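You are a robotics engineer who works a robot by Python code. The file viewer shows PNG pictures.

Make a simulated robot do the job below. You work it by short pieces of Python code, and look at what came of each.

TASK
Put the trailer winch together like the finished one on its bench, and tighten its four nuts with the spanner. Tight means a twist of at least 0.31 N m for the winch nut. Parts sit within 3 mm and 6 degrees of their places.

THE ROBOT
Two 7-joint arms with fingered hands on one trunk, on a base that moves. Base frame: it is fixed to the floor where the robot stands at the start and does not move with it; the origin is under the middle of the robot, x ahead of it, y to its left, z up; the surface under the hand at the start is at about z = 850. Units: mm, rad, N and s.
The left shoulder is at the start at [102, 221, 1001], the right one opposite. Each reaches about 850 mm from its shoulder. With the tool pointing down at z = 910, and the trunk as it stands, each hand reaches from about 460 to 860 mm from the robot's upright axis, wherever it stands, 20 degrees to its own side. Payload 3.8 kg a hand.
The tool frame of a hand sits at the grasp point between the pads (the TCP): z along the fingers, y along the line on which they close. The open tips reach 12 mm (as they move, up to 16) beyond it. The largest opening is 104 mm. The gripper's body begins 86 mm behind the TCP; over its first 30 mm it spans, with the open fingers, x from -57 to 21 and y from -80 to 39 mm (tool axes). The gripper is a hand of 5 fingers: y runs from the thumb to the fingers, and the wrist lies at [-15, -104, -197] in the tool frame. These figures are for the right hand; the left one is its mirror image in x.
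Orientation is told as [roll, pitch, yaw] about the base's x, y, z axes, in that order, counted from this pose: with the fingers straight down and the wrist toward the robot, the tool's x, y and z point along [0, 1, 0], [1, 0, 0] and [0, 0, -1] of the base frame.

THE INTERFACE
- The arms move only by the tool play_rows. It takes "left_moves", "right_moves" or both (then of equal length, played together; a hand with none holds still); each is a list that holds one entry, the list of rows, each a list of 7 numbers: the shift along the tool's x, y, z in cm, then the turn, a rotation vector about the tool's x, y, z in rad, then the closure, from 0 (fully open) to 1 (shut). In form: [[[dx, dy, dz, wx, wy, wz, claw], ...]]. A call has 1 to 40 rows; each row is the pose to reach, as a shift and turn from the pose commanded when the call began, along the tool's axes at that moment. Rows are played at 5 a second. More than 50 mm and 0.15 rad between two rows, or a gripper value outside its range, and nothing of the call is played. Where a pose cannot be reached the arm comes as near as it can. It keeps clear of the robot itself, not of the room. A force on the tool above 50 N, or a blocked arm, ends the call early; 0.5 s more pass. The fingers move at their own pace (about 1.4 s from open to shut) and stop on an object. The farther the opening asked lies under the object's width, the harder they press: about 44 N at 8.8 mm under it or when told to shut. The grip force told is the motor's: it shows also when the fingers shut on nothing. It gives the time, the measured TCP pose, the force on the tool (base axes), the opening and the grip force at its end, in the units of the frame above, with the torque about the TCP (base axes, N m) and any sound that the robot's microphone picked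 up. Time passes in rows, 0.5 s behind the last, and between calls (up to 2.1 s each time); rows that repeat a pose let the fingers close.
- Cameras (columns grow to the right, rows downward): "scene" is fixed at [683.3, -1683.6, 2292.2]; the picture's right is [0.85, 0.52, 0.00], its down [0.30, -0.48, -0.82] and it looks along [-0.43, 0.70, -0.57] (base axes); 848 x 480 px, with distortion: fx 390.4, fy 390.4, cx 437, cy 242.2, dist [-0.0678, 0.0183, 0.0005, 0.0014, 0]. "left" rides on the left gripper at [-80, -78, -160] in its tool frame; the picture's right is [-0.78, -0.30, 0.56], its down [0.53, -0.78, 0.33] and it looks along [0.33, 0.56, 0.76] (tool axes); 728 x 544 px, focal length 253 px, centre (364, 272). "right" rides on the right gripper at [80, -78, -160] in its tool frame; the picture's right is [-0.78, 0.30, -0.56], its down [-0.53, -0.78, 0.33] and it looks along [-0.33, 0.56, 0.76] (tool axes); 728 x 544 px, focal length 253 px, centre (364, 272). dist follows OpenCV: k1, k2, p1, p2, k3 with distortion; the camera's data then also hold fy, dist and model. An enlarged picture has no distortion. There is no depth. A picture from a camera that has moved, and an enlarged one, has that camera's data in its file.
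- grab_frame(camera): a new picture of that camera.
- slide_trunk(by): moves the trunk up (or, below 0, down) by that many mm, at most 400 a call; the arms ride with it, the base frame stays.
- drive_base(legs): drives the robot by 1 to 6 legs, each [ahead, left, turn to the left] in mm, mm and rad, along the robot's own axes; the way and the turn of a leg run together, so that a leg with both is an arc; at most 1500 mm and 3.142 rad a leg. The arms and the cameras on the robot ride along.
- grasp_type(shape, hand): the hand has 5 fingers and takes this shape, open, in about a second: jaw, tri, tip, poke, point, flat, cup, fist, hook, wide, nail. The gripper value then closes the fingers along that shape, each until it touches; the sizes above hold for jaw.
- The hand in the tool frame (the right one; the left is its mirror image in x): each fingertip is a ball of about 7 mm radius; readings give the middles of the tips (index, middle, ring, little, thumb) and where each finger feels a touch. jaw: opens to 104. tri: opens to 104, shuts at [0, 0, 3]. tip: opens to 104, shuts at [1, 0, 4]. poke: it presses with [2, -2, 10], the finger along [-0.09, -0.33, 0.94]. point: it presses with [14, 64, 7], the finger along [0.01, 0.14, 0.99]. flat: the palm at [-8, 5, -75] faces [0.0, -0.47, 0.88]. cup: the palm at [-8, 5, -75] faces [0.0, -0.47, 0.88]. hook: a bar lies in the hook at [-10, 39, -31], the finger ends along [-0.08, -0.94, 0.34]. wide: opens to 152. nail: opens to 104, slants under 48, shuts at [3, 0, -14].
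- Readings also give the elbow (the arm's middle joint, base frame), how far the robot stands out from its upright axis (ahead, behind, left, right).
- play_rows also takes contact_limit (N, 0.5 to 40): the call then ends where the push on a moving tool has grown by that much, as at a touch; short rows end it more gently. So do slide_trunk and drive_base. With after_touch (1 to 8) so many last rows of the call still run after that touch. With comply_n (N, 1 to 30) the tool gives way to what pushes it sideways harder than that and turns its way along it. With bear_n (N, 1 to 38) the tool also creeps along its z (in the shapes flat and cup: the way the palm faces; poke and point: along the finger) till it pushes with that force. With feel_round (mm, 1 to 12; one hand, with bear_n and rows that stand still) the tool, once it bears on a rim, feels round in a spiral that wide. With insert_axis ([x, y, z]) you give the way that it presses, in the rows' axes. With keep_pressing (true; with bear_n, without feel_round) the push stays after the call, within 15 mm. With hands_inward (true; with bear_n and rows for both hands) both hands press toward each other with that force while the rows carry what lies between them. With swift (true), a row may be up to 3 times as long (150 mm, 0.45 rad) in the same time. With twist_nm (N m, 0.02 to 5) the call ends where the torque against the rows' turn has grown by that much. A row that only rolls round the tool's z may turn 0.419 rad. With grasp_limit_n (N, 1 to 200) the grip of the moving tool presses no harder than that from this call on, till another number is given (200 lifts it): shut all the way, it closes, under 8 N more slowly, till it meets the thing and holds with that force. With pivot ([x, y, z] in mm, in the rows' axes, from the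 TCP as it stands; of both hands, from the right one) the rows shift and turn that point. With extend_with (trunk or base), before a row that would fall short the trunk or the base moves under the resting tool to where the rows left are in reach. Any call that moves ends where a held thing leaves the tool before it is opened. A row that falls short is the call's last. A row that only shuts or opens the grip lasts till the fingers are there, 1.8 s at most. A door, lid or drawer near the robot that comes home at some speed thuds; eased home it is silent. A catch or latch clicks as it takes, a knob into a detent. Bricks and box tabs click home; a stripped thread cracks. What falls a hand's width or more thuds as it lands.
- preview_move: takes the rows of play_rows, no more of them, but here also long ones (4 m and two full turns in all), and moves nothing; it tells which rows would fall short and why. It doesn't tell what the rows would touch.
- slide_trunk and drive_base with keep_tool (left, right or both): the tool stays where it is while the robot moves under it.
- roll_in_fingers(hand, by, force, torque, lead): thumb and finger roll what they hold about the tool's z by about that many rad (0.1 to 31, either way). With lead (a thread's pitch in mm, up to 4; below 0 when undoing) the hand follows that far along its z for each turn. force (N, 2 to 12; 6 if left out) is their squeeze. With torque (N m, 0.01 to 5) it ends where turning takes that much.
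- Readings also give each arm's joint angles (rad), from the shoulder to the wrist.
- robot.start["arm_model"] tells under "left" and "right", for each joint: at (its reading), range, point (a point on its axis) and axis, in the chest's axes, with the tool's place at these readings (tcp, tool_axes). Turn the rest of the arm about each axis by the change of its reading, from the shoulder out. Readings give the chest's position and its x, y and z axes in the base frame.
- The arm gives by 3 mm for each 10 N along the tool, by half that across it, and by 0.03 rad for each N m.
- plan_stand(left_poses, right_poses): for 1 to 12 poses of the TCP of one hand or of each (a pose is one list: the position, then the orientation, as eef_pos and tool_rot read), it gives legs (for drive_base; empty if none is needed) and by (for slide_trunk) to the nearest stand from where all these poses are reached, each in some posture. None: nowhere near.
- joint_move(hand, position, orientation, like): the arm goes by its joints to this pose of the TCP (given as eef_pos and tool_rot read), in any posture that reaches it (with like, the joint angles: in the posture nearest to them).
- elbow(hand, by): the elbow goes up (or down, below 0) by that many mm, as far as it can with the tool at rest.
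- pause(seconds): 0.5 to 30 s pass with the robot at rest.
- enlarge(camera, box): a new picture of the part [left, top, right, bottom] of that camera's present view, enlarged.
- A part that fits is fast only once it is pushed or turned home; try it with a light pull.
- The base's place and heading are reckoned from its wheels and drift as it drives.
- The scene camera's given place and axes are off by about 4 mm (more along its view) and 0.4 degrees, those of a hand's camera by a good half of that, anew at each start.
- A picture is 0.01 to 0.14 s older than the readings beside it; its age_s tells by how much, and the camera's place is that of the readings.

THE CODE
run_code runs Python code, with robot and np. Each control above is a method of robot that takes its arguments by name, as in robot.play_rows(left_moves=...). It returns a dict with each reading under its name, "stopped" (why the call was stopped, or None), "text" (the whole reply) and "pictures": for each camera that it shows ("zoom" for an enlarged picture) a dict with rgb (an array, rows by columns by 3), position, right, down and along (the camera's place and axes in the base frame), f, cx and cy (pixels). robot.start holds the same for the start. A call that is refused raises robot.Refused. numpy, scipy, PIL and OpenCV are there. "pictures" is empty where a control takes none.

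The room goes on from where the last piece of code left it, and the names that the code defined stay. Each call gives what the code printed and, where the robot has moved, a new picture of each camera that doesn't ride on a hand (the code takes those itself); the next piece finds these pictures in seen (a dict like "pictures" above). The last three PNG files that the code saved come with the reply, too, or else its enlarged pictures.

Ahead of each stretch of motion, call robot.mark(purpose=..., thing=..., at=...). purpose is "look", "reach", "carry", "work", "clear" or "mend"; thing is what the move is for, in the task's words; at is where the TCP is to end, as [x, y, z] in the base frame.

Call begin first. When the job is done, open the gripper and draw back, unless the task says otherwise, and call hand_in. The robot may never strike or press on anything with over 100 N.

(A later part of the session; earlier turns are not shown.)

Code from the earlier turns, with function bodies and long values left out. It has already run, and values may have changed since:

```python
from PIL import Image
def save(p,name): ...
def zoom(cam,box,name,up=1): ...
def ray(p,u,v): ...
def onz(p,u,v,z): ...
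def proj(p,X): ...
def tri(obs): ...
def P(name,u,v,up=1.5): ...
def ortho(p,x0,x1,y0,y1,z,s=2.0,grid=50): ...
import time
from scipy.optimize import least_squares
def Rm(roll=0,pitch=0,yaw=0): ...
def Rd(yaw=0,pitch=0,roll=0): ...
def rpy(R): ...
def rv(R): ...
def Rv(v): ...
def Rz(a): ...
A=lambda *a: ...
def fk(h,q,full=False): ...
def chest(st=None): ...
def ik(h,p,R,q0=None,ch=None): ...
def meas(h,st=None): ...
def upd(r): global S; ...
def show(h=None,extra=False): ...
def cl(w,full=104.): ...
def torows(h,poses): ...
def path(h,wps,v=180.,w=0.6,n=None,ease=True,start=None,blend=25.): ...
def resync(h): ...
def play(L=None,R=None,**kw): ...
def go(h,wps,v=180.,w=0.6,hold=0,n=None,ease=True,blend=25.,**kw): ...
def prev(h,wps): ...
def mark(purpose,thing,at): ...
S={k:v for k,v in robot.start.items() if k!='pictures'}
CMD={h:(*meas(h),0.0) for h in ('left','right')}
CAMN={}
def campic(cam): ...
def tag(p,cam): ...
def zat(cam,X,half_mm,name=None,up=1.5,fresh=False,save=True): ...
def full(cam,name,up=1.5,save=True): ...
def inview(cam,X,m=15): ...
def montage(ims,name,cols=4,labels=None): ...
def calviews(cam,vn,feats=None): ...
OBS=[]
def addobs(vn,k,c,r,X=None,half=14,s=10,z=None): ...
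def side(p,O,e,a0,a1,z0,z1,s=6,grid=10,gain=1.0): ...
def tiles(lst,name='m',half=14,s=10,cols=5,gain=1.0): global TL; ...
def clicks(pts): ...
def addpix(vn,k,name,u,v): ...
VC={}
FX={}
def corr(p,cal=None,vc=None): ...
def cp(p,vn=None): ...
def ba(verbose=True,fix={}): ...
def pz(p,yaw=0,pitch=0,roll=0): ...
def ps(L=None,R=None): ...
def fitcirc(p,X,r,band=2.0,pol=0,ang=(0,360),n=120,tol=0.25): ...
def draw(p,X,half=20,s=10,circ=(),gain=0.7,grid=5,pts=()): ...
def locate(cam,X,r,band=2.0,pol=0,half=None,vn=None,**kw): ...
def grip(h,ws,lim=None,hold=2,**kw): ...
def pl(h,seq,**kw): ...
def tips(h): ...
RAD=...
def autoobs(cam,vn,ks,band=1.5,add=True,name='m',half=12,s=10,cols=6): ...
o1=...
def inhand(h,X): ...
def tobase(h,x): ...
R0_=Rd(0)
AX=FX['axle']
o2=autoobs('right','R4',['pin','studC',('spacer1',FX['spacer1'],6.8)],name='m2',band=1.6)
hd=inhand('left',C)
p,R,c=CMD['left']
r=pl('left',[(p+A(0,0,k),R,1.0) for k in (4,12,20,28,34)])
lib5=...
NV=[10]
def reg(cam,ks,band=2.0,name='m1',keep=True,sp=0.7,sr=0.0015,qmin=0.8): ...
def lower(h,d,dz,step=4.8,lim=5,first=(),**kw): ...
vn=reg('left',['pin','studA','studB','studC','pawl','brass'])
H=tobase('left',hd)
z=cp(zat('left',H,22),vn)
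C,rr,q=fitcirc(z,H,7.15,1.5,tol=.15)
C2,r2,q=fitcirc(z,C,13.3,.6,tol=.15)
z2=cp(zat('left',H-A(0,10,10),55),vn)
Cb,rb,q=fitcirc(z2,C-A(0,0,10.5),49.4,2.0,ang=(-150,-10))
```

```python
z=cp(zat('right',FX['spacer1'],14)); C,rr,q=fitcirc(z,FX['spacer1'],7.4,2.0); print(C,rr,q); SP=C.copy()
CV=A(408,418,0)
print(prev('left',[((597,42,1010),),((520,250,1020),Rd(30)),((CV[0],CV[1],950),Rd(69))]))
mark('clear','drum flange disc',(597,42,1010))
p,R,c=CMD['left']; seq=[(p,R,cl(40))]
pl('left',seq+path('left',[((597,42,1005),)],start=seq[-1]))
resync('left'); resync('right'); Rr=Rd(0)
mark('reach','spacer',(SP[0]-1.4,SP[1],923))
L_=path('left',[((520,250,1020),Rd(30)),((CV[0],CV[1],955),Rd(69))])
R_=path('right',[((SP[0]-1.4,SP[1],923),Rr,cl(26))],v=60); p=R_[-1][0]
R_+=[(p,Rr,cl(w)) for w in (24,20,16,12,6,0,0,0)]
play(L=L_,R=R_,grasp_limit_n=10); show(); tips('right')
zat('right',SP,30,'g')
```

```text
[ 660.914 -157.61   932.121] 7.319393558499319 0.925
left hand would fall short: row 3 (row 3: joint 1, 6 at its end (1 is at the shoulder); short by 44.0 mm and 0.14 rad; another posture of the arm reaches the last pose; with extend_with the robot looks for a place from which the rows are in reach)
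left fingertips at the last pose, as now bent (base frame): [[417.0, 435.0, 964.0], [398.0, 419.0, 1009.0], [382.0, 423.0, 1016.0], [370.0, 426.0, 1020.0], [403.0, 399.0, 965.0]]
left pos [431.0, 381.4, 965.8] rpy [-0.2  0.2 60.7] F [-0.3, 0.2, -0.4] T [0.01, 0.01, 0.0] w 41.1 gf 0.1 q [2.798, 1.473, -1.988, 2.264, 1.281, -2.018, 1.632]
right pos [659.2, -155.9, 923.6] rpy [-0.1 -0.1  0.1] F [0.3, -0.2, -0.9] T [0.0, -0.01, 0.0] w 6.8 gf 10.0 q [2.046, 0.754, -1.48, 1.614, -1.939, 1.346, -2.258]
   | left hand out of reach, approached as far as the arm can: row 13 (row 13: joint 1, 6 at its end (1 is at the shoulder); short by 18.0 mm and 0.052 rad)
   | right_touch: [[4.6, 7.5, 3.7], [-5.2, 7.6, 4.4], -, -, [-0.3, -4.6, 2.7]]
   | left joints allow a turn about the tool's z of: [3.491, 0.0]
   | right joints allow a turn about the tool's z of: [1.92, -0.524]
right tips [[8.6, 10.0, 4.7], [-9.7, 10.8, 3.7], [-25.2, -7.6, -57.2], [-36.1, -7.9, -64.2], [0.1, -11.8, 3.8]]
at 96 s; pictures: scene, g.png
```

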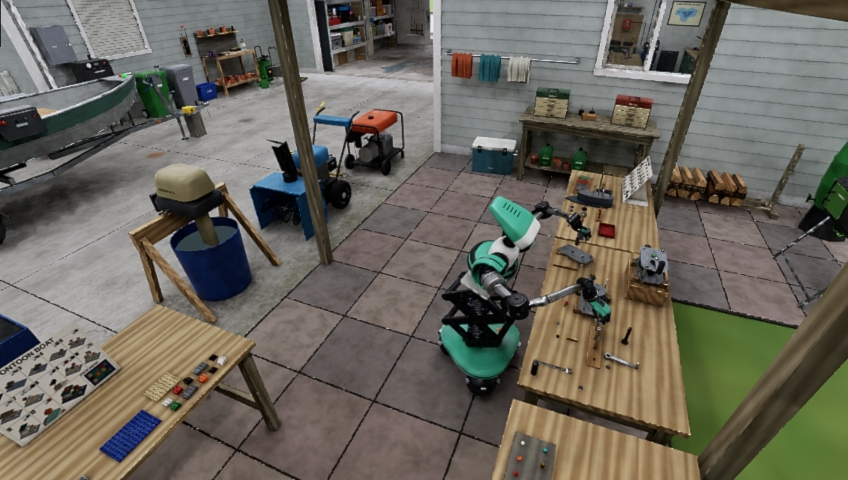

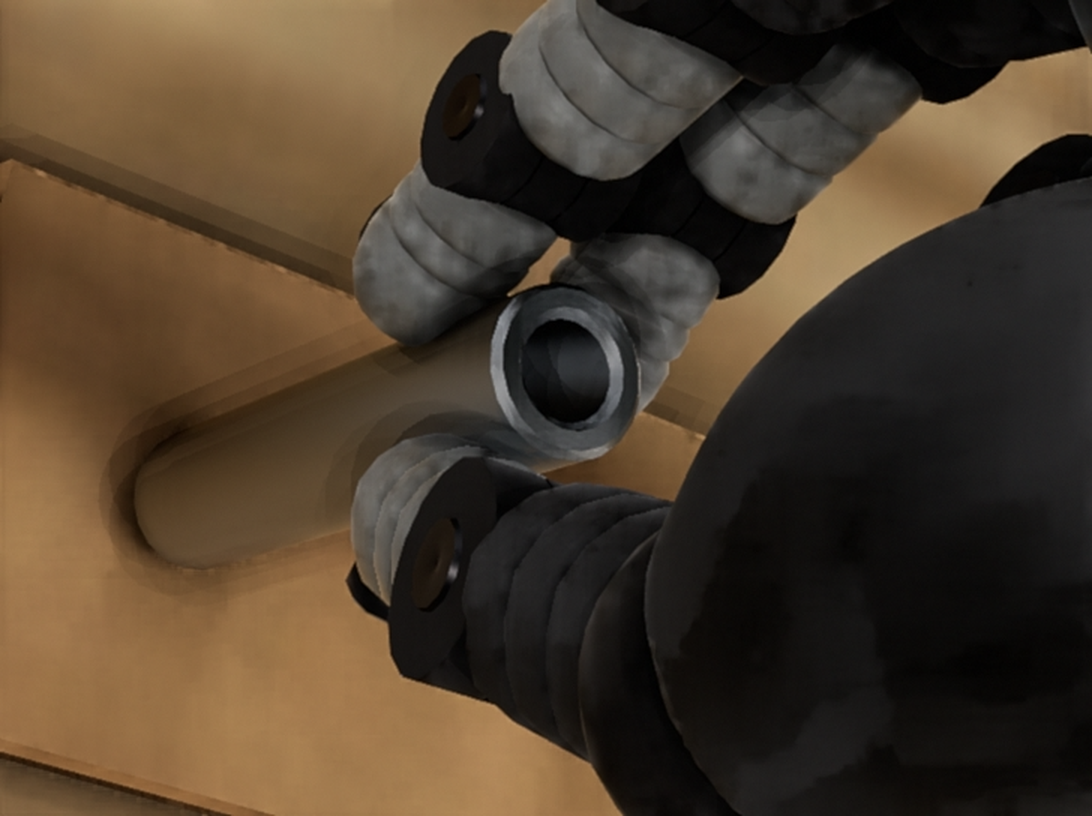

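```python
import re,ast
def ptips(h,row):
    t=robot.preview_move(**{h+'_moves':[[list(row)+[float(CMD[h][2])]]]})['text']
    return np.array(ast.literal_eval(re.search(r'base frame\): (\[\[.*\]\])',t).group(1)))
def cmdpose(h):
    T0=ptips(h,[0]*6); ax=[]
    for k in range(3):
        d=[0]*6; d[k]=300; ax.append((ptips(h,d)-T0).mean(0)/3000)
    U,_,Vt=np.linalg.svd(np.array(ax).T); R=U@Vt
    d=[0,0,0,0,0,np.pi]; Tz=ptips(h,d); d=[0,0,0,np.pi,0,0]; Tx=ptips(h,d); d=[0,0,0,0,np.pi,0]; Ty=ptips(h,d)
    return ((T0+Tx+Ty+Tz)/4).mean(0),R
for h in ('left','right'):
    p,R=cmdpose(h); print(h,p.round(2),np.degrees(rpy(R)).round(2),'| mine',CMD[h][0].round(2),np.degrees(rpy(CMD[h][1])).round(2),'| meas',meas(h)[0],np.degrees(rpy(meas(h)[1])).round(2))
```

```text
Traceback (most recent call last):
  File "code52", line 13, in <module>
    p,R=cmdpose(h); print(h,p.round(2),np.degrees(rpy(R)).round(2),'| mine',CMD[h][0].round(2),np.degrees(rpy(CMD[h][1])).round(2),'| meas',meas(h)[0],np.degrees(rpy(meas(h)[1])).round(2))
        ~~~~~~~^^^
  File "code52", line 8, in cmdpose
    d=[0]*6; d[k]=300; ax.append((ptips(h,d)-T0).mean(0)/3000)
                                  ~~~~~^^^^^
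  File "code52", line 3, in ptips
    t=robot.preview_move(**{h+'_moves':[[list(row)+[float(CMD[h][2])]]]})['text']
      ~~~~~~~~~~~~~~~~~~^^^^^^^^^^^^^^^^^^^^^^^^^^^^^^^^^^^^^^^^^^^^^^^^^
Refused: 300 is not a number from -150 to 150
at 96 s; pictures: scene
```

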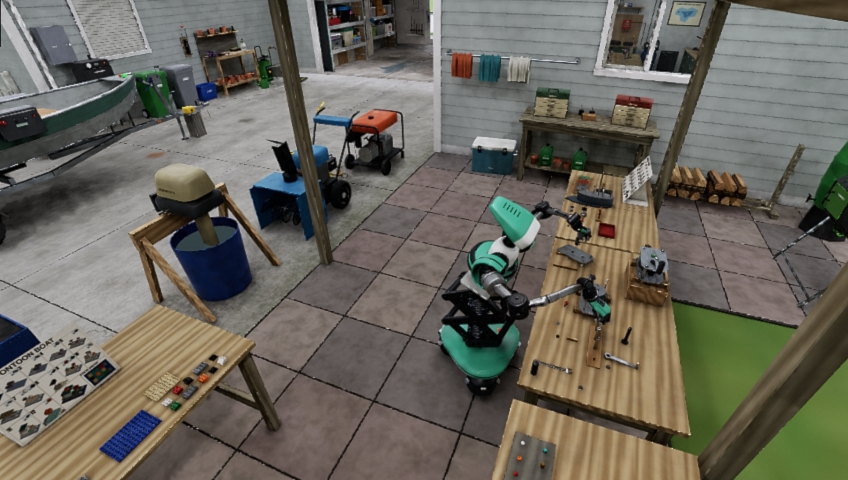

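```python
def cmdpose(h):
    T0=ptips(h,[0]*6); ax=[]
    for k in range(3):
        d=[0]*6; d[k]=140; ax.append((ptips(h,d)-T0).mean(0)/1400)
    U,_,Vt=np.linalg.svd(np.array(ax).T); R=U@Vt
    Tz=ptips(h,[0,0,0,0,0,3.1415]); Tx=ptips(h,[0,0,0,3.1415,0,0]); Ty=ptips(h,[0,0,0,0,3.1415,0])
    return ((T0+Tx+Ty+Tz)/4).mean(0),R
t0=time.time()
for h in ('left','right'):
    p,R=cmdpose(h); print(h,p.round(2),np.degrees(rpy(R)).round(2),'| mine',CMD[h][0].round(2),np.degrees(rpy(CMD[h][1])).round(2),'| meas',meas(h)[0],np.degrees(rpy(meas(h)[1])).round(2))
print(time.time()-t0)
print(robot.grab_frame(camera='left')['text'])
```

```text
left [432.15 382.   966.  ] [-0.13  0.11 60.72] | mine [408. 418. 955.] [ 0.  0. 69.] | meas [431.  381.4 965.8] [-0.17  0.23 60.68]
right [ 660. -156.  923.] [0.02 0.   0.  ] | mine [ 659.51 -157.61  923.  ] [0. 0. 0.] | meas [ 659.2 -155.9  923.6] [-0.06 -0.11  0.11]
8.681319236755371
taken
at 96 s; pictures: scene
```

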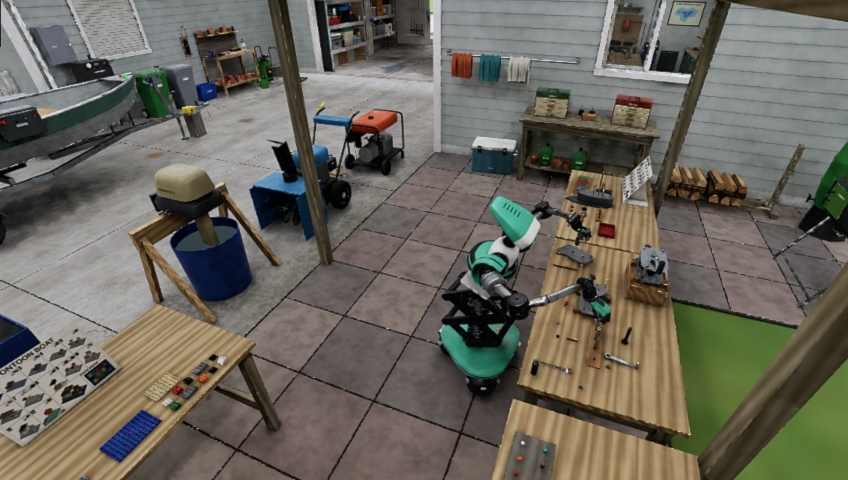

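```python
def resync(h):
    p,R=cmdpose(h); CMD[h]=(p,R,CMD[h][2])
_play0=play
def play(L=None,R=None,**kw):
    r=_play0(L=L,R=R,**kw)
    if 'out of reach' in r['text'] or 'short by' in r['text']:
        print('!! SHORT'); [resync(h) for h,s in (('left',L),('right',R)) if s]
    return r
def ok(h,wp):
    t=prev(h,wp)
    if not t.startswith('every row'): print('NOT OK:',t.split('\n')[0]); return False
    return True
resync('left'); resync('right')
z=cp(zat('right',SP,14)); C,rr,q=fitcirc(z,SP+A(0,1.5,0),7.4,2.0); hd=inhand('right',C); print(C,rr,q,hd)
def over(k,R,hd,z): 
    T=FX[k]-R@A(hd[0],hd[1],0); return A(T[0],T[1],z)
Ry=Rd(20); p=CMD['right'][0]
wp=[((p[0],p[1],965),),((655,-110,1055),),((650,40,1058),Ry),(over('studA',Ry,hd,1056),),(over('studA',Ry,hd,1047),)]
if ok('right',wp+[(over('studA',Ry,hd,950),)]):
    mark('carry','spacer',over('studA',Ry,hd,953))
    go('right',wp,v=160,hold=1,blend=15); show('right'); tips('right')
    vn=reg('right',['pin','studA','studB','studC','axle','pawl','brass'])
    zat('right',tobase('right',(0,0,35)),50,'g'); zat('scene',tobase('right',(0,0,45)),45,'sc')
```

```text
[ 659.756 -157.28   932.121] 7.830843084802851 0.575 [-1.39   0.57  -8.518]
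right pos [633.5, 111.2, 1047.9] rpy [-0.2  0.1 19.8] F [0.3, 0.1, -1.6] T [0.01, 0.03, -0.03] w 6.9 gf 10.3 q [2.25, -0.007, -1.365, 0.984, -1.777, 1.433, -2.468]
   | right_touch: [[5.9, 5.9, 3.5], [-5.7, 6.9, 4.9], -, -, [0.1, -5.4, 2.5]]
   | right joints allow a turn about the tool's z of: [0.873, -0.349]
right tips [[8.6, 10.0, 4.7], [-9.0, 9.2, 4.1], [-25.2, -4.3, -66.2], [-37.5, -6.3, -69.8], [0.1, -11.8, 3.8]]
studB [1.51 0.23]; axle [ 1.46 -0.01]; 
reg R12 2 [-1.4 -0.2 -0.2  0.1  0.6  0.1] res 0.12
at 99 s; pictures: scene, m1.png, g.png, sc.png
```

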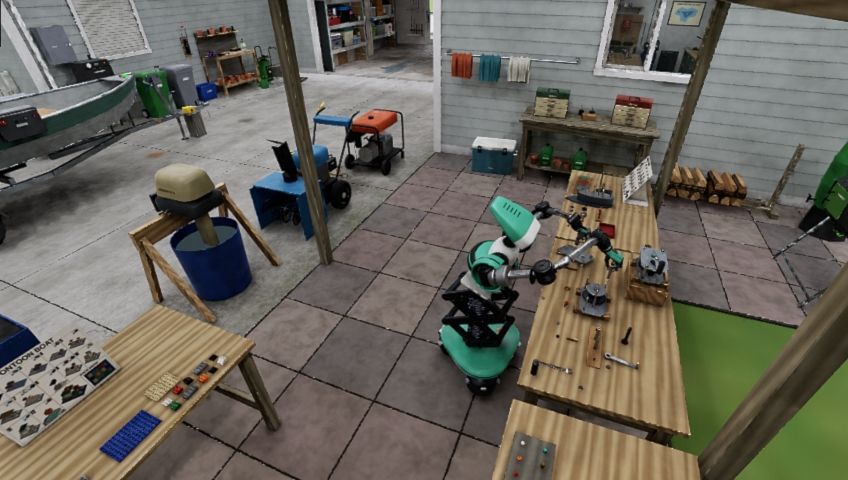

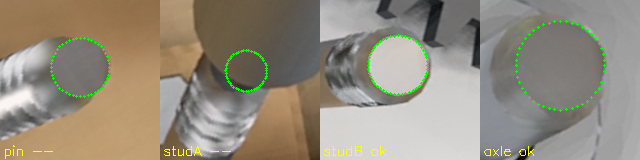

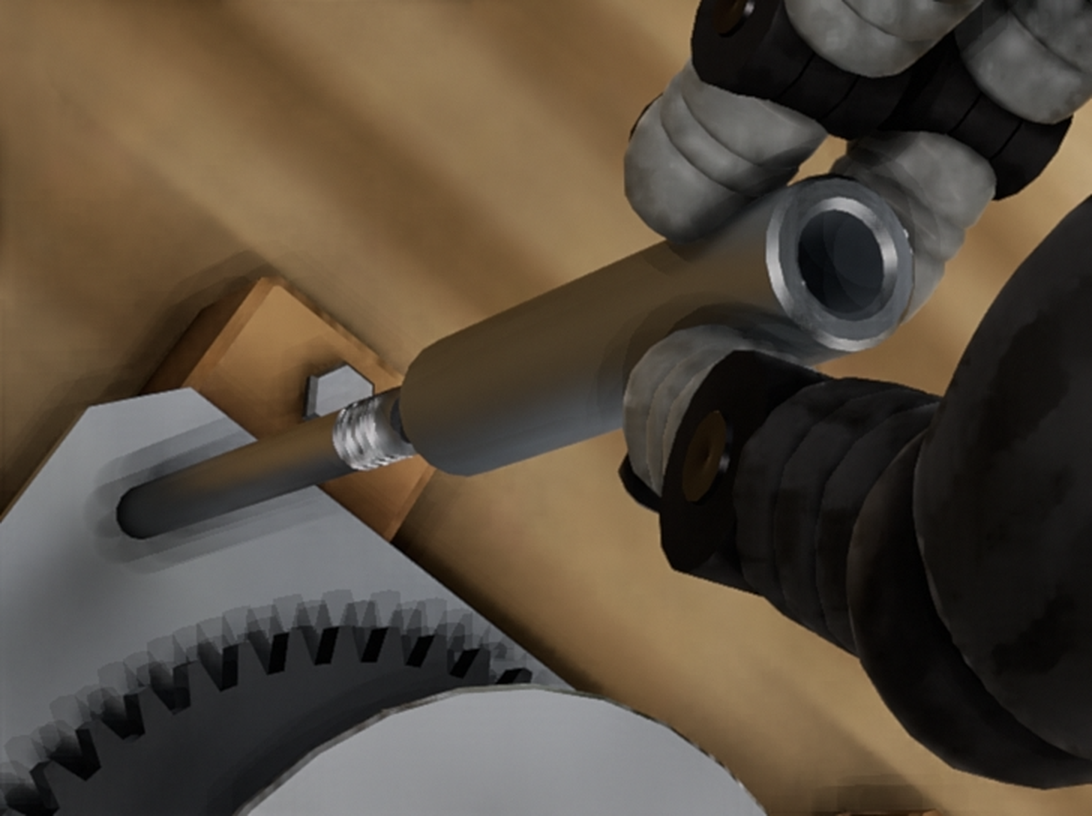

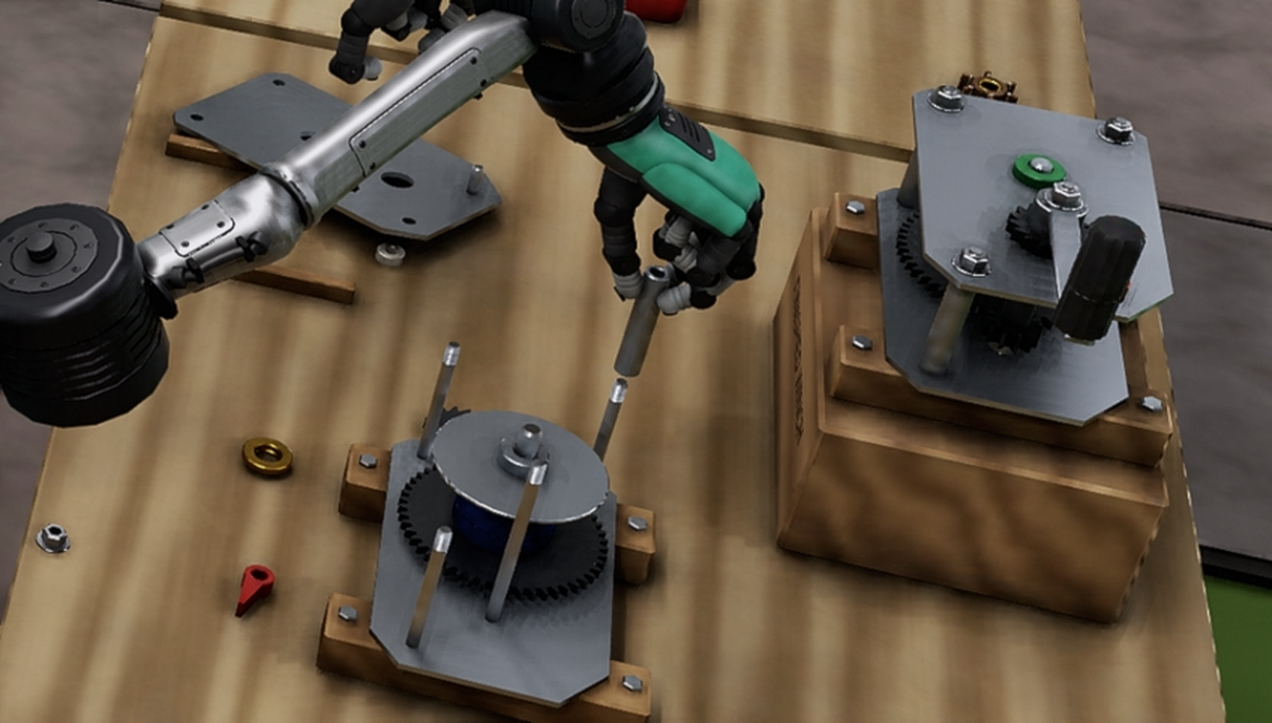

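```python
def tube(h,vn,hd,Ltube,rt,rb,target,name='m'):
    H=tobase(h,hd)+A(0,0,VC[vn][2])
    z=cp(zat(h,H,16),vn); C,rr,q=fitcirc(z,H,rt,2.0); print('top',C.round(2),round(rr,2),round(q,2))
    B=C-A(0,0,Ltube); zb=cp(zat(h,B,20),vn); d=zb['position']-B; az=np.degrees(np.arctan2(d[1],d[0]))
    Cb,r2,q=fitcirc(zb,B,rb,3.0,ang=(az-80,az+80)); print('bottom',Cb.round(2),round(r2,2),round(q,2))
    montage([draw(z,C,15,14,[(C,rr)]),draw(zb,B,25,8.4,[(Cb,r2),(FX[target],2.97)])],name)
    d=(FX[target]-Cb)[:2]; print('shift',d.round(2),'tilt',((C-Cb)[:2]/Ltube*57.3).round(1)); return d,C,Cb
d,C,Cb=tube('right',vn,hd,73,7.4,7.5,'studA')
```

```text
top [ 637.07  110.19 1056.22] 7.61 0.82
bottom [636.42 109.39 983.22] 7.49 0.96
shift [-2.31  1.59] tilt [0.5 0.6]
at 99 s; pictures: m.png
```

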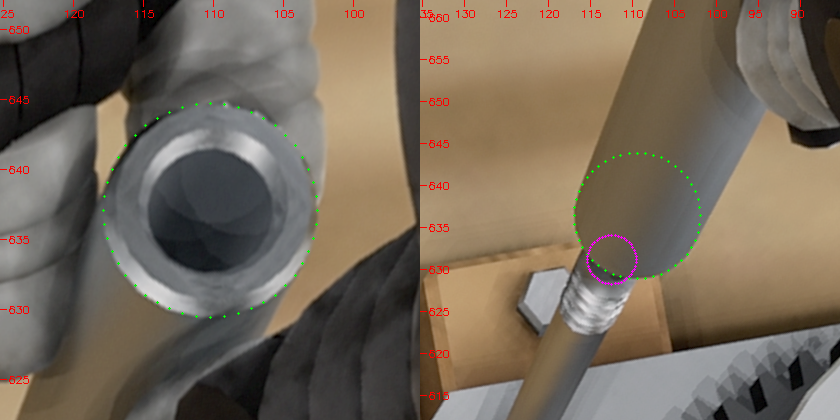

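```python
zs=cp(zat('scene',(635,111,1000),20))
a=draw(zs,A(635,111,983.2),25,10,[(Cb,7.5),(FX['studA'],2.97)])
b=side(zs,FX['studA'],(1,0),-25,25,965,1075,5,10)
c_=draw(zs,A(635,111,1056.2),25,10,[(C,7.5)])
montage([a,c_,b],'m')
z=cp(zat('right',C,16),vn)
for zz in (1054,1056,1058,1060,1062):
    X=onz(z,*proj(z,C),zz); Ci,ri,q=fitcirc(z,X,5.3,0.8,tol=.12); print(zz,Ci.round(2),round(ri,3),q,inhand('right',Ci-VC[vn][:3]).round(1))
for o_ in (o1['spacer1'],o1['spacer2'],o2['spacer1']):
    zq=cp(o_[2],o_[0]); X=onz(zq,o_[3],o_[4],932.1); print(fitcirc(zq,X,5.3,0.8,tol=.12))
```

```text
1054 [ 638.52  109.47 1054.  ] 4.496 0.9333333333333333 [-3.6  5.5 -6.3]
1056 [ 637.15  110.13 1056.  ] 4.443 0.9166666666666666 [-2.6  4.4 -8.3]
1058 [ 636.46  110.45 1058.  ] 5.177 0.6666666666666666 [ -2.    3.8 -10.3]
1060 [ 635.1   111.09 1060.  ] 5.1 0.6333333333333333 [ -1.    2.8 -12.3]
1062 [ 633.7   111.81 1062.  ] 5.061 0.6416666666666667 [  0.2   1.7 -14.3]
(array([ 663.451, -158.922,  932.1  ]), np.float64(5.159432126384809), np.float64(0.7833333333333333))
(array([ 673.244, -217.638,  932.1  ]), np.float64(4.343916283147403), np.float64(0.8333333333333334))
(array([ 662.948, -157.12 ,  932.1  ]), np.float64(4.431908793864544), np.float64(0.6666666666666666))
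at 99 s; pictures: m.png
```

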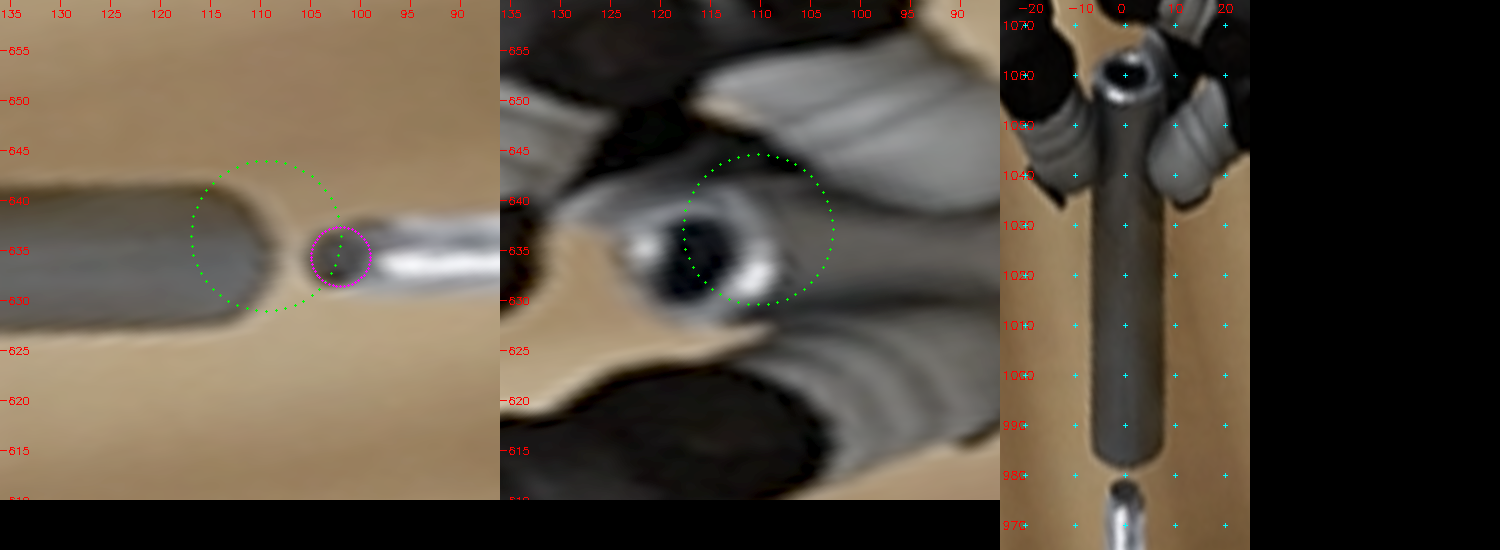

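```python
hd=A(-0.9,2.6,-12.5)
d,C,Cb=tube('right',vn,hd,73,7.4,7.5,'studA')
lower('right',d,106,first=(4,8),lim=4); show('right'); tips('right')
zat('scene',(635,111,930),45,'sc')
```

```text
top [ 634.36  111.48 1060.19] 7.42 0.82
bottom [634.56 110.33 987.19] 7.35 0.95
shift [-0.46  0.65] tilt [-0.2  0.9]
STOPPED: stopped in row 23 (right hand): the force on the tool changed by as much as was asked; the commanded pose now lies on the row's line, as far along as the tool got
right pos [631.9, 111.7, 946.7] rpy [-0.2  0.  19.8] F [-0.9, -0.4, -0.5] T [-0.01, 0.01, -0.03] w 6.6 gf 9.3 q [2.1, 0.094, -1.466, 1.225, -1.878, 1.312, -2.313]
   | right_touch: [[4.3, 5.5, 4.4], [-5.6, 5.9, 3.9], -, -, [-0.1, -5.9, 3.2]]
   | right joints allow a turn about the tool's z of: [1.047, -0.524]
   | stopped in row 23 (right hand): the force on the tool changed by as much as was asked; the commanded pose now lies on the row's line, as far along as the tool got
right tips [[9.0, 9.0, 2.6], [-9.0, 9.2, 4.1], [-25.2, -4.3, -66.2], [-37.5, -6.3, -69.8], [-1.8, -11.1, 3.4]]
at 105 s; pictures: scene, m.png, sc.png
```

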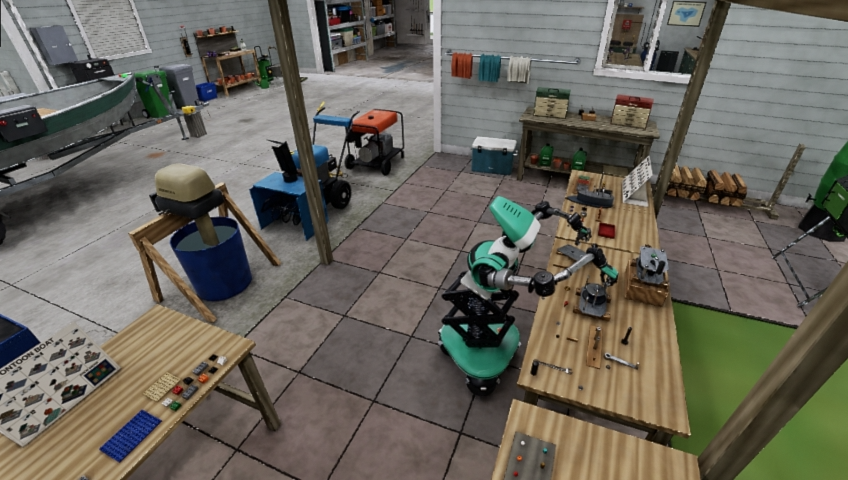

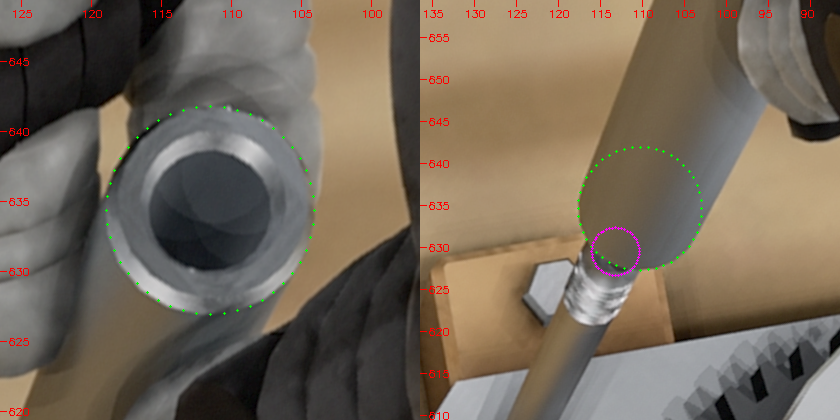

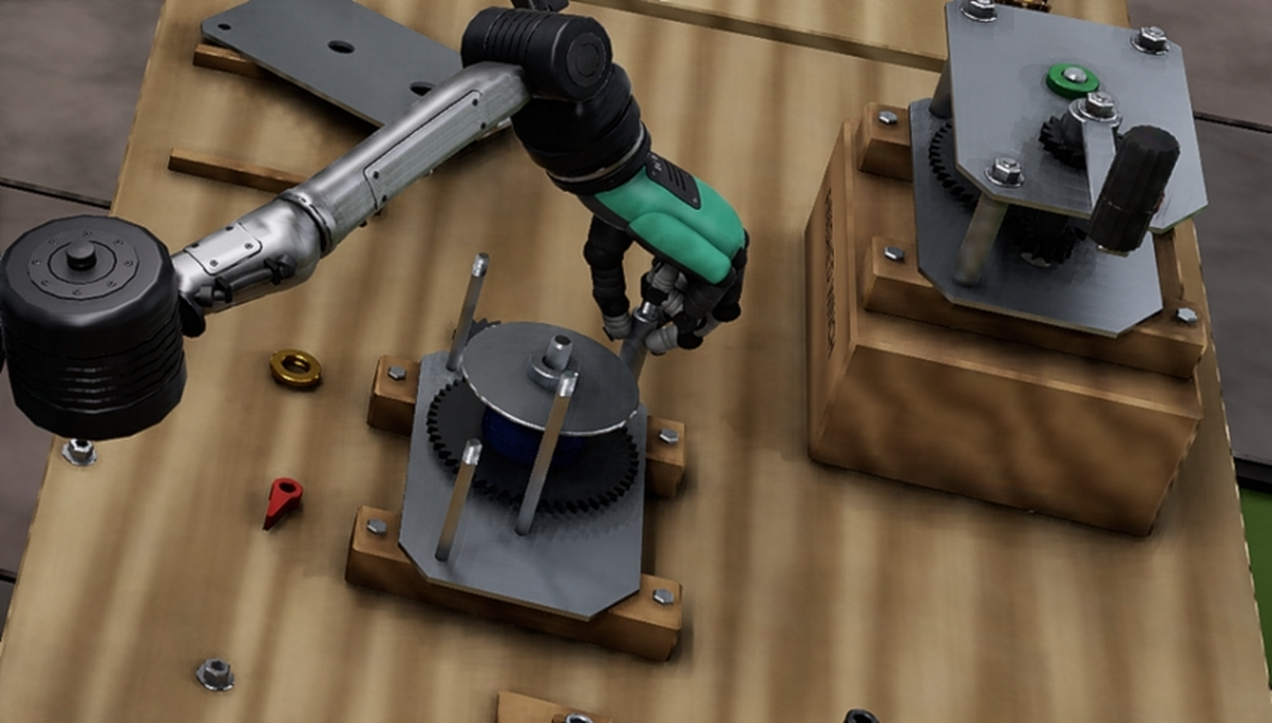

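```python
def release(h,w,z,thing,pre=(),v=160):
    p,R,c=CMD[h]; mark('clear',thing,(p[0],p[1],z)); seq=[(p,R,cl(x)) for x in (*pre,w)]
    return seq+path(h,[((p[0],p[1],z),)],start=seq[-1],v=v)
def fetch_spacer(k,via):
    X=FX[k]; Rr=Rd(0); T=A(X[0]-1.6,X[1]+0.3,923)
    p,R,c=CMD['right']; s0=[(p,R,cl(28))]
    wp=via+[((T[0],T[1],975),Rr),(T,)]
    assert ok('right',wp)
    mark('clear','spacer',wp[0][0]); pl('right',s0)
    mark('reach','spacer',T)
    seq=path('right',wp,v=170,blend=15); seq+=[(T,Rr,cl(w)) for w in (27,22,17,12,6,0,0)]
    pl('right',seq,grasp_limit_n=10); show('right'); tips('right')
fetch_spacer('spacer2',[((632,112,1005),),((660,40,1035),Rd(10)),((672,-150,1035),Rd(0))])
Ry=Rd(10); p=CMD['right'][0]
wp=[((p[0],p[1],965),),((620,-180,1045),),((548,-40,1054),Ry),(over('studB',Ry,hd,1054),),(over('studB',Ry,hd,1044),)]
if S['right_gripper_width']>4 and ok('right',wp+[(over('studB',Ry,hd,946),)]):
    mark('carry','spacer',over('studB',Ry,hd,947))
    go('right',wp,v=170,hold=1,blend=15); show('right'); tips('right')
    vn=reg('right',['pin','studA','studC','axle','pawl','brass'])
    zs=cp(zat('scene',FX['studB']+A(0,0,40),20)); Image.fromarray(side(zs,FX['studB'],(1,0),-25,25,965,1075,6,5)).save('sc.png')
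    d,C,Cb=tube('right',vn,hd,73,7.4,7.4,'studB')
```

```text
right pos [671.2, -216.9, 923.2] rpy [0.1 0.3 0.2] F [0.1, -0.3, 0.2] T [0.01, 0.02, -0.01] w 12.2 gf 10.0 q [2.019, 0.853, -1.449, 1.562, -1.904, 1.307, -2.409]
   | left_mean force: [0.0, -0.02, -0.12]
   | right_mean force: [0.02, -0.13, -0.02]
   | right_touch: [[4.9, 8.7, 3.3], [-5.2, 8.0, 3.0], -, -, [0.6, -5.5, 1.8]]
   | right joints allow a turn about the tool's z of: [1.92, -0.349]
right tips [[8.4, 11.2, 2.6], [-9.1, 10.7, 2.6], [-24.7, -7.6, -63.7], [-36.3, -7.6, -68.0], [1.7, -11.7, 1.9]]
right pos [536.7, 94.6, 1045.6] rpy [ 0.   0.1 10.1] F [0.1, -0.1, -0.1] T [0.0, 0.02, 0.0] w 11.9 gf 9.8 q [2.302, 0.166, -1.368, 1.482, -1.772, 1.613, -2.0]
   | right_touch: [[4.7, 8.1, 2.9], [-5.1, 8.5, 3.6], -, -, [0.6, -4.9, 1.1]]
   | right joints allow a turn about the tool's z of: [1.047, -0.873]
right tips [[8.4, 11.2, 2.6], [-9.1, 10.7, 2.6], [-25.6, -4.2, -65.3], [-36.7, -5.0, -69.9], [1.7, -11.7, 1.9]]
studA [-0.78 -0.55]; brass [-0.48 -0.4 ]; 
reg R13 2 [ 0.4  0.5  0.3  0.  -0.2  0.4] res 0.06
top [ 537.95   95.65 1058.41] 6.84 0.54
bottom [534.73  96.83 985.41] 7.36 1.0
shift [ 4.6  -2.39] tilt [ 2.5 -0.9]
at 117 s; pictures: scene, m1.png, sc.png, m.png
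```

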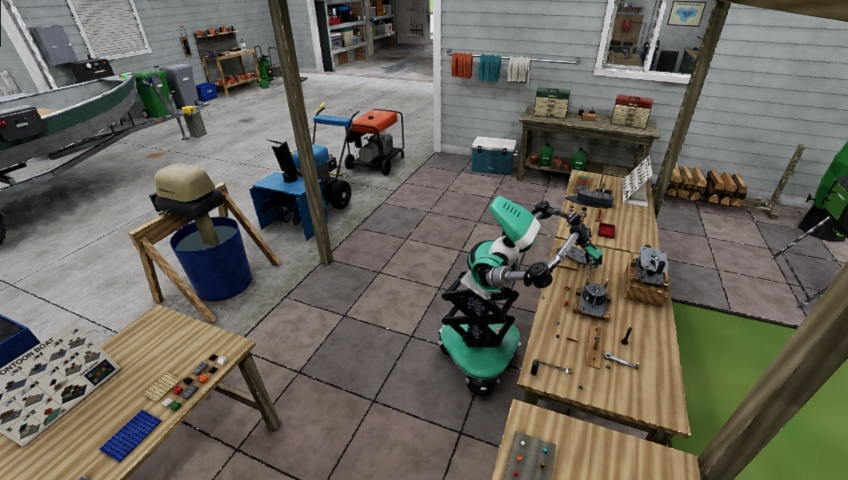

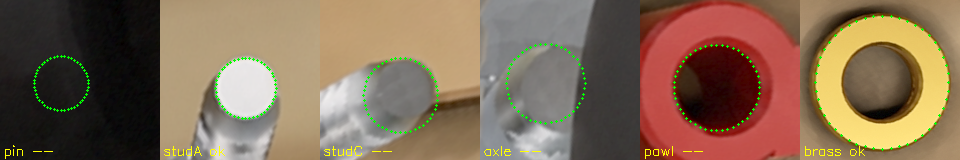

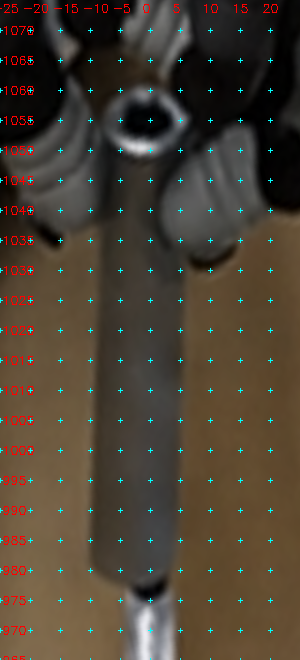

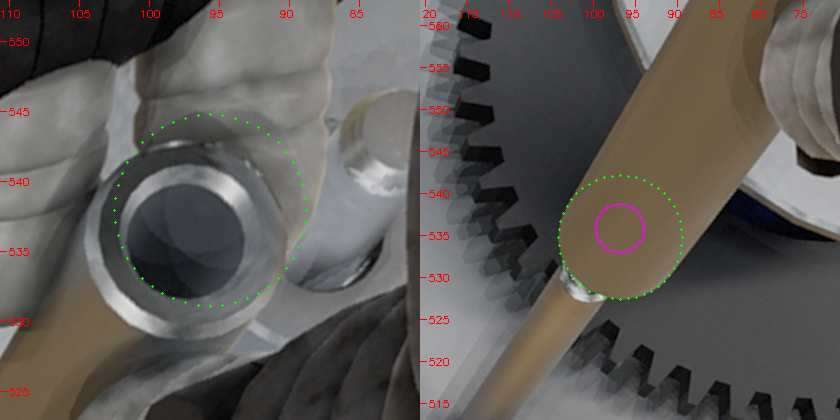

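```python
def lower2(h,d0,d1,dz,zin,lim=4,step=4.8,first=(1,3),span=40,**kw):
    p,R,c=CMD[h]; ks=list(first)+list(np.arange(first[-1]+step,dz,step))+[dz]; seq=[]
    for k in ks:
        f=np.clip((k-zin)/span,0,1); d=(1-f)*np.array(d0)+f*np.array(d1); seq.append((p+A(d[0],d[1],-k),R,c))
    return pl(h,seq,contact_limit=lim,**kw)
lower2('right',(3.0,-1.3),(1.2,-1.3),101,12,first=(0.5,2)); show('right'); tips('right')
zat('scene',(560,90,930),45,'sc')
```

```text
STOPPED: stopped in row 23 (right hand): the force on the tool changed by as much as was asked; the commanded pose now lies on the row's line, as far along as the tool got
right pos [536.7, 94.3, 949.1] rpy [ 0.   0.1 10.1] F [0.6, 0.2, -2.2] T [0.03, 0.01, 0.0] w 11.9 gf 9.9 q [2.169, 0.229, -1.48, 1.663, -1.892, 1.506, -1.868]
   | right_touch: [[5.6, 6.4, 2.6], [-5.7, 6.7, 2.8], -, -, [-0.3, -5.2, 1.2]]
   | right joints allow a turn about the tool's z of: [1.571, -0.873]
   | stopped in row 23 (right hand): the force on the tool changed by as much as was asked; the commanded pose now lies on the row's line, as far along as the tool got
right tips [[8.4, 11.2, 2.6], [-10.0, 9.7, 1.6], [-25.6, -3.1, -64.4], [-36.7, -5.0, -69.9], [0.3, -10.4, 1.6]]
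at 122 s; pictures: scene, sc.png
```

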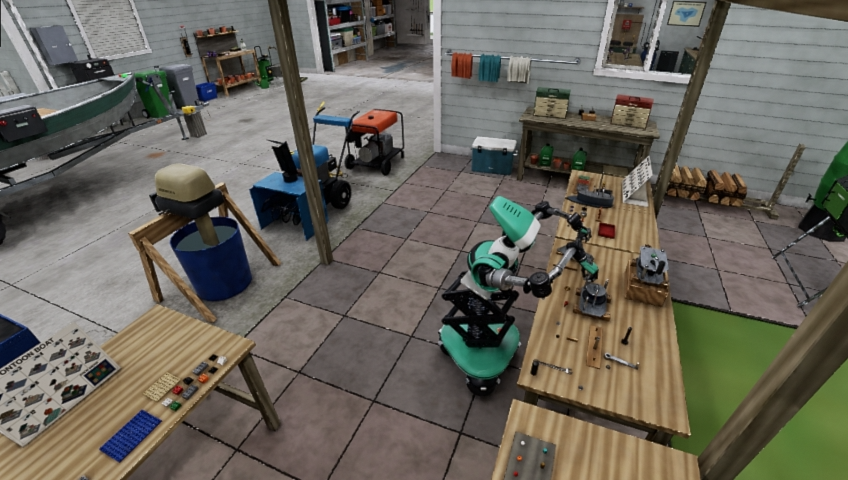

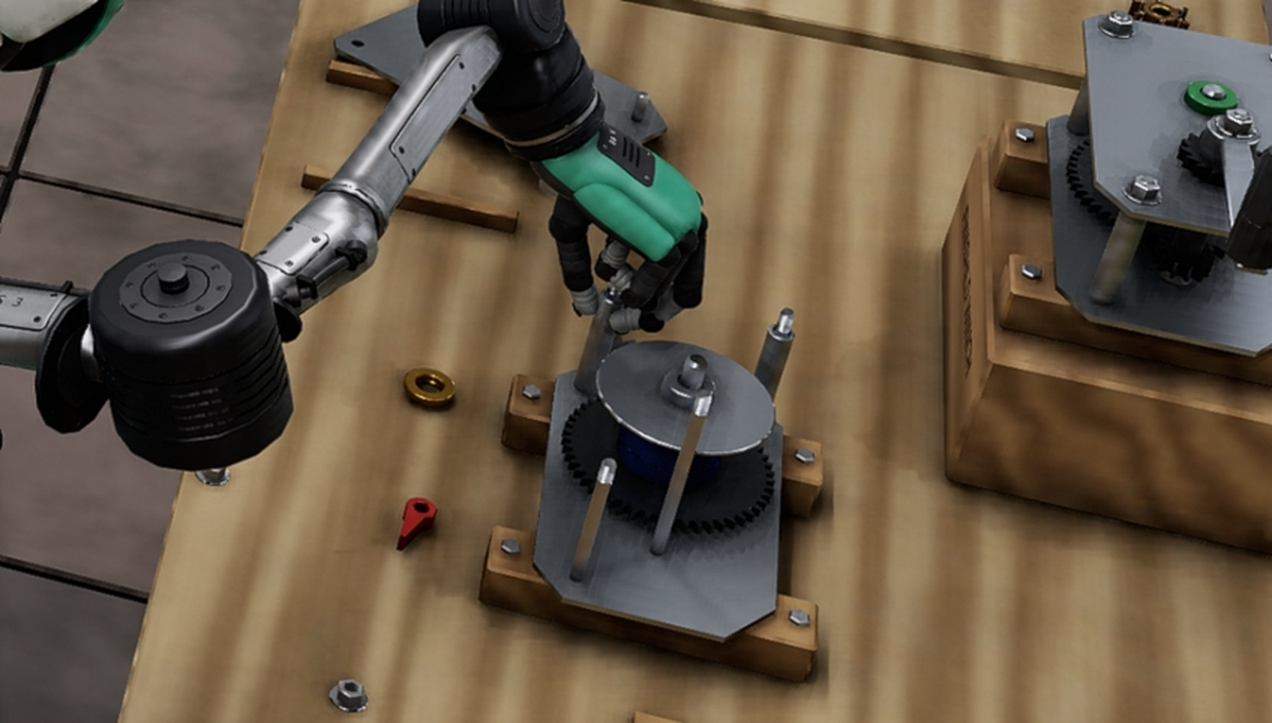

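```python
fetch_spacer('spacer3',[((537,94,1005),),((545,20,1035),Rd(5)),((600,-150,1035),Rd(0))])
hd=A(-0.5,2.0,-10.0)
Ry=Rd(0); p=CMD['right'][0]
wp=[((p[0],p[1],965),),((630,-200,1052),),(over('studC',Ry,hd,1056),),(over('studC',Ry,hd,1047),)]
if S['right_gripper_width']>4 and ok('right',wp+[(over('studC',Ry,hd,946),)]):
    mark('carry','spacer',over('studC',Ry,hd,948))
    go('right',wp,v=170,hold=1,blend=15); show('right'); tips('right')
    vn=reg('right',['pin','studA','studB','axle','pawl','brass'])
    zs=cp(zat('scene',FX['studC']+A(0,0,40),20)); Image.fromarray(side(zs,FX['studC'],(1,0),-25,25,965,1075,7,5)).save('sc.png')
    d,C,Cb=tube('right',vn,hd,73,7.4,7.4,'studC')
```

```text
right pos [682.4, -277.3, 923.5] rpy [0.1 0.  0.2] F [-0.7, -0.8, 0.1] T [-0.02, 0.01, -0.02] w 10.6 gf 9.8 q [2.002, 0.932, -1.436, 1.485, -1.861, 1.255, -2.566]
   | left_mean force: [0.03, 0.03, 0.05]
   | right_mean force: [-0.03, 0.15, -0.2]
   | right_touch: [[6.3, 7.9, 4.2], [-5.1, 6.4, 3.6], -, -, [-0.7, -5.4, 1.4]]
   | right joints allow a turn about the tool's z of: [1.92, -0.175]
right tips [[8.6, 12.5, 4.6], [-8.8, 8.2, 2.6], [-25.7, -6.0, -63.2], [-35.0, -6.8, -69.0], [0.0, -10.1, 2.3]]
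right pos [573.3, -76.0, 1046.3] rpy [ 0.1 -0.1  0.2] F [0.7, 0.3, -0.6] T [0.0, 0.01, 0.02] w 10.2 gf 10.3 q [2.264, 0.606, -1.36, 1.696, -1.778, 1.651, -2.086]
   | right_touch: [[6.7, 9.3, 4.2], [-4.7, 6.0, 2.6], -, -, [1.3, -4.8, 1.8]]
   | right joints allow a turn about the tool's z of: [1.745, -0.698]
right tips [[9.1, 13.5, 3.3], [-8.8, 9.0, 3.2], [-25.0, -4.1, -65.3], [-37.0, -5.2, -70.3], [0.0, -10.1, 2.3]]
pin [-2.2   0.91]; studA [-1.78  1.  ]; studB [-1.84  0.99]; axle [-2.01  0.81]; brass [-2.09  1.48]; 
reg R14 5 [ 1.9 -0.8  0.2 -1.8 -1.2  0.8] res 0.12
top [ 575.43  -75.74 1056.55] 7.41 0.91
bottom [572.83 -76.31 983.55] 7.39 0.93
shift [ 2.78 -0.98] tilt [2.  0.4]
at 134 s; pictures: scene, m1.png, sc.png, m.png
```

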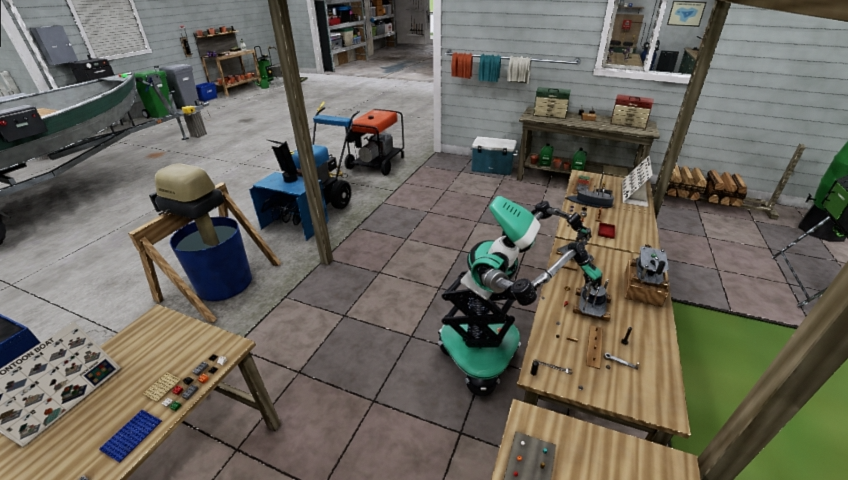

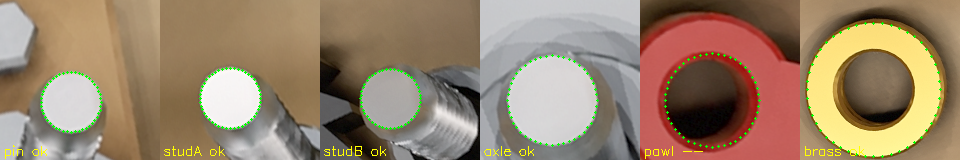

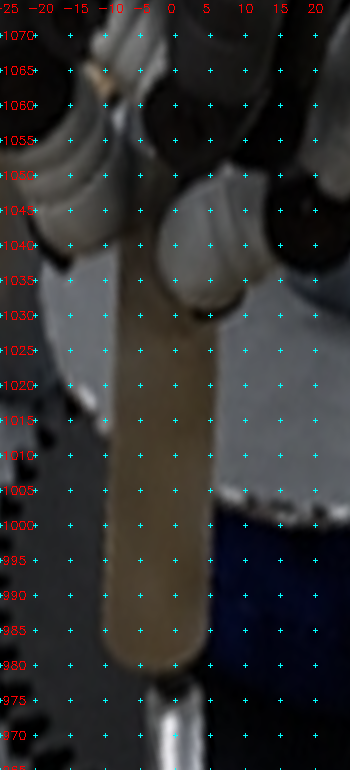

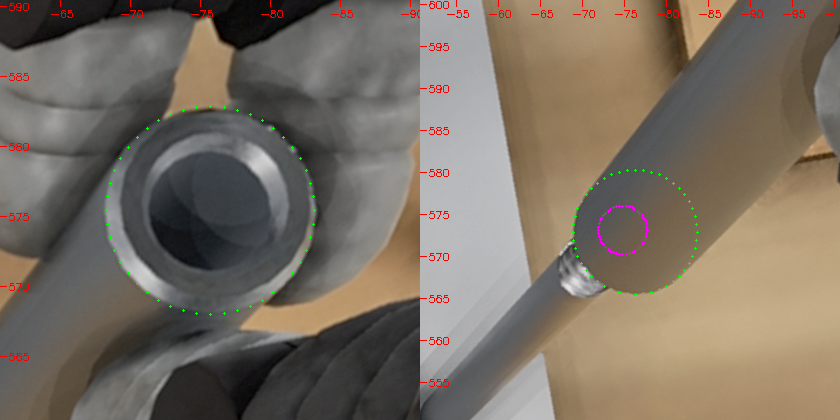

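```python
lower2('right',(2.8,-1.0),(0.4,-1.4),102,12,first=(1,3)); show('right')
PI=FX['pinion']; print(PI)
for y in (0,-15,-30,10):
    print(y,prev('right',[((575,-77,1010),),((700,-140,1020),Rd(y)),((PI[0],PI[1],990),),((PI[0],PI[1],938),),((PI[0]-10,PI[1],990),),((720,-100,1100),),((610,-31,1110),),((610,-31,985),)]).split('\n')[0][:250])
for y,z_ in ((69,930),(69,900),(69,865),(60,865)):
    print(y,z_,prev('left',[((420,400,z_+30),),((408,418,z_),Rd(y))]).split('\n')[0][:250])
```

```text
STOPPED: stopped in row 23 (right hand): the force on the tool changed by as much as was asked; the commanded pose now lies on the row's line, as far along as the tool got
right pos [574.6, -78.4, 951.4] rpy [ 0.1 -0.1  0.2] F [0.3, 0.0, -0.1] T [-0.01, 0.0, -0.03] w 8.7 gf 9.8 q [2.114, 0.691, -1.44, 1.876, -1.915, 1.531, -1.974]
   | right_touch: [[5.2, 8.7, 4.2], [-4.2, 6.7, 6.1], -, -, [1.6, -5.0, 1.7]]
   | right joints allow a turn about the tool's z of: [2.094, -0.698]
   | stopped in row 23 (right hand): the force on the tool changed by as much as was asked; the commanded pose now lies on the row's line, as far along as the tool got
[ 799.639 -162.056  954.064]
0 every row is in reach
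-15 right hand would fall short: row 3 (row 3: the arm is stretched; short by 5.0 mm and 0.0 rad; another posture of the arm reaches the last pose; with extend_with the robot looks for a place from which the rows are in reach)
-30 right hand would fall short: row 3, 4, 5 (row 3: the arm is stretched; short by 18.0 mm and 0.0 rad; another posture of the arm reaches the last pose; with extend_with the robot looks for a place from which the rows are in reach)
10 right hand would fall short: row 3, 4 (row 3: joint 7 at its end (1 is at the shoulder); short by 13.0 mm and 0.0 rad; another posture of the arm reaches the last pose; with extend_with the robot looks for a place from which the rows are in reach)
69 930 left hand would fall short: row 1, 2 (row 1: joint 1, 6 at its end (1 is at the shoulder); short by 12.0 mm and 0.0 rad; another posture of the arm reaches the last pose; with extend_with the robot looks for a place from which the rows are in reach)
69 900 every row is in reach
69 865 every row is in reach
60 865 every row is in reach
at 139 s; pictures: scene
```

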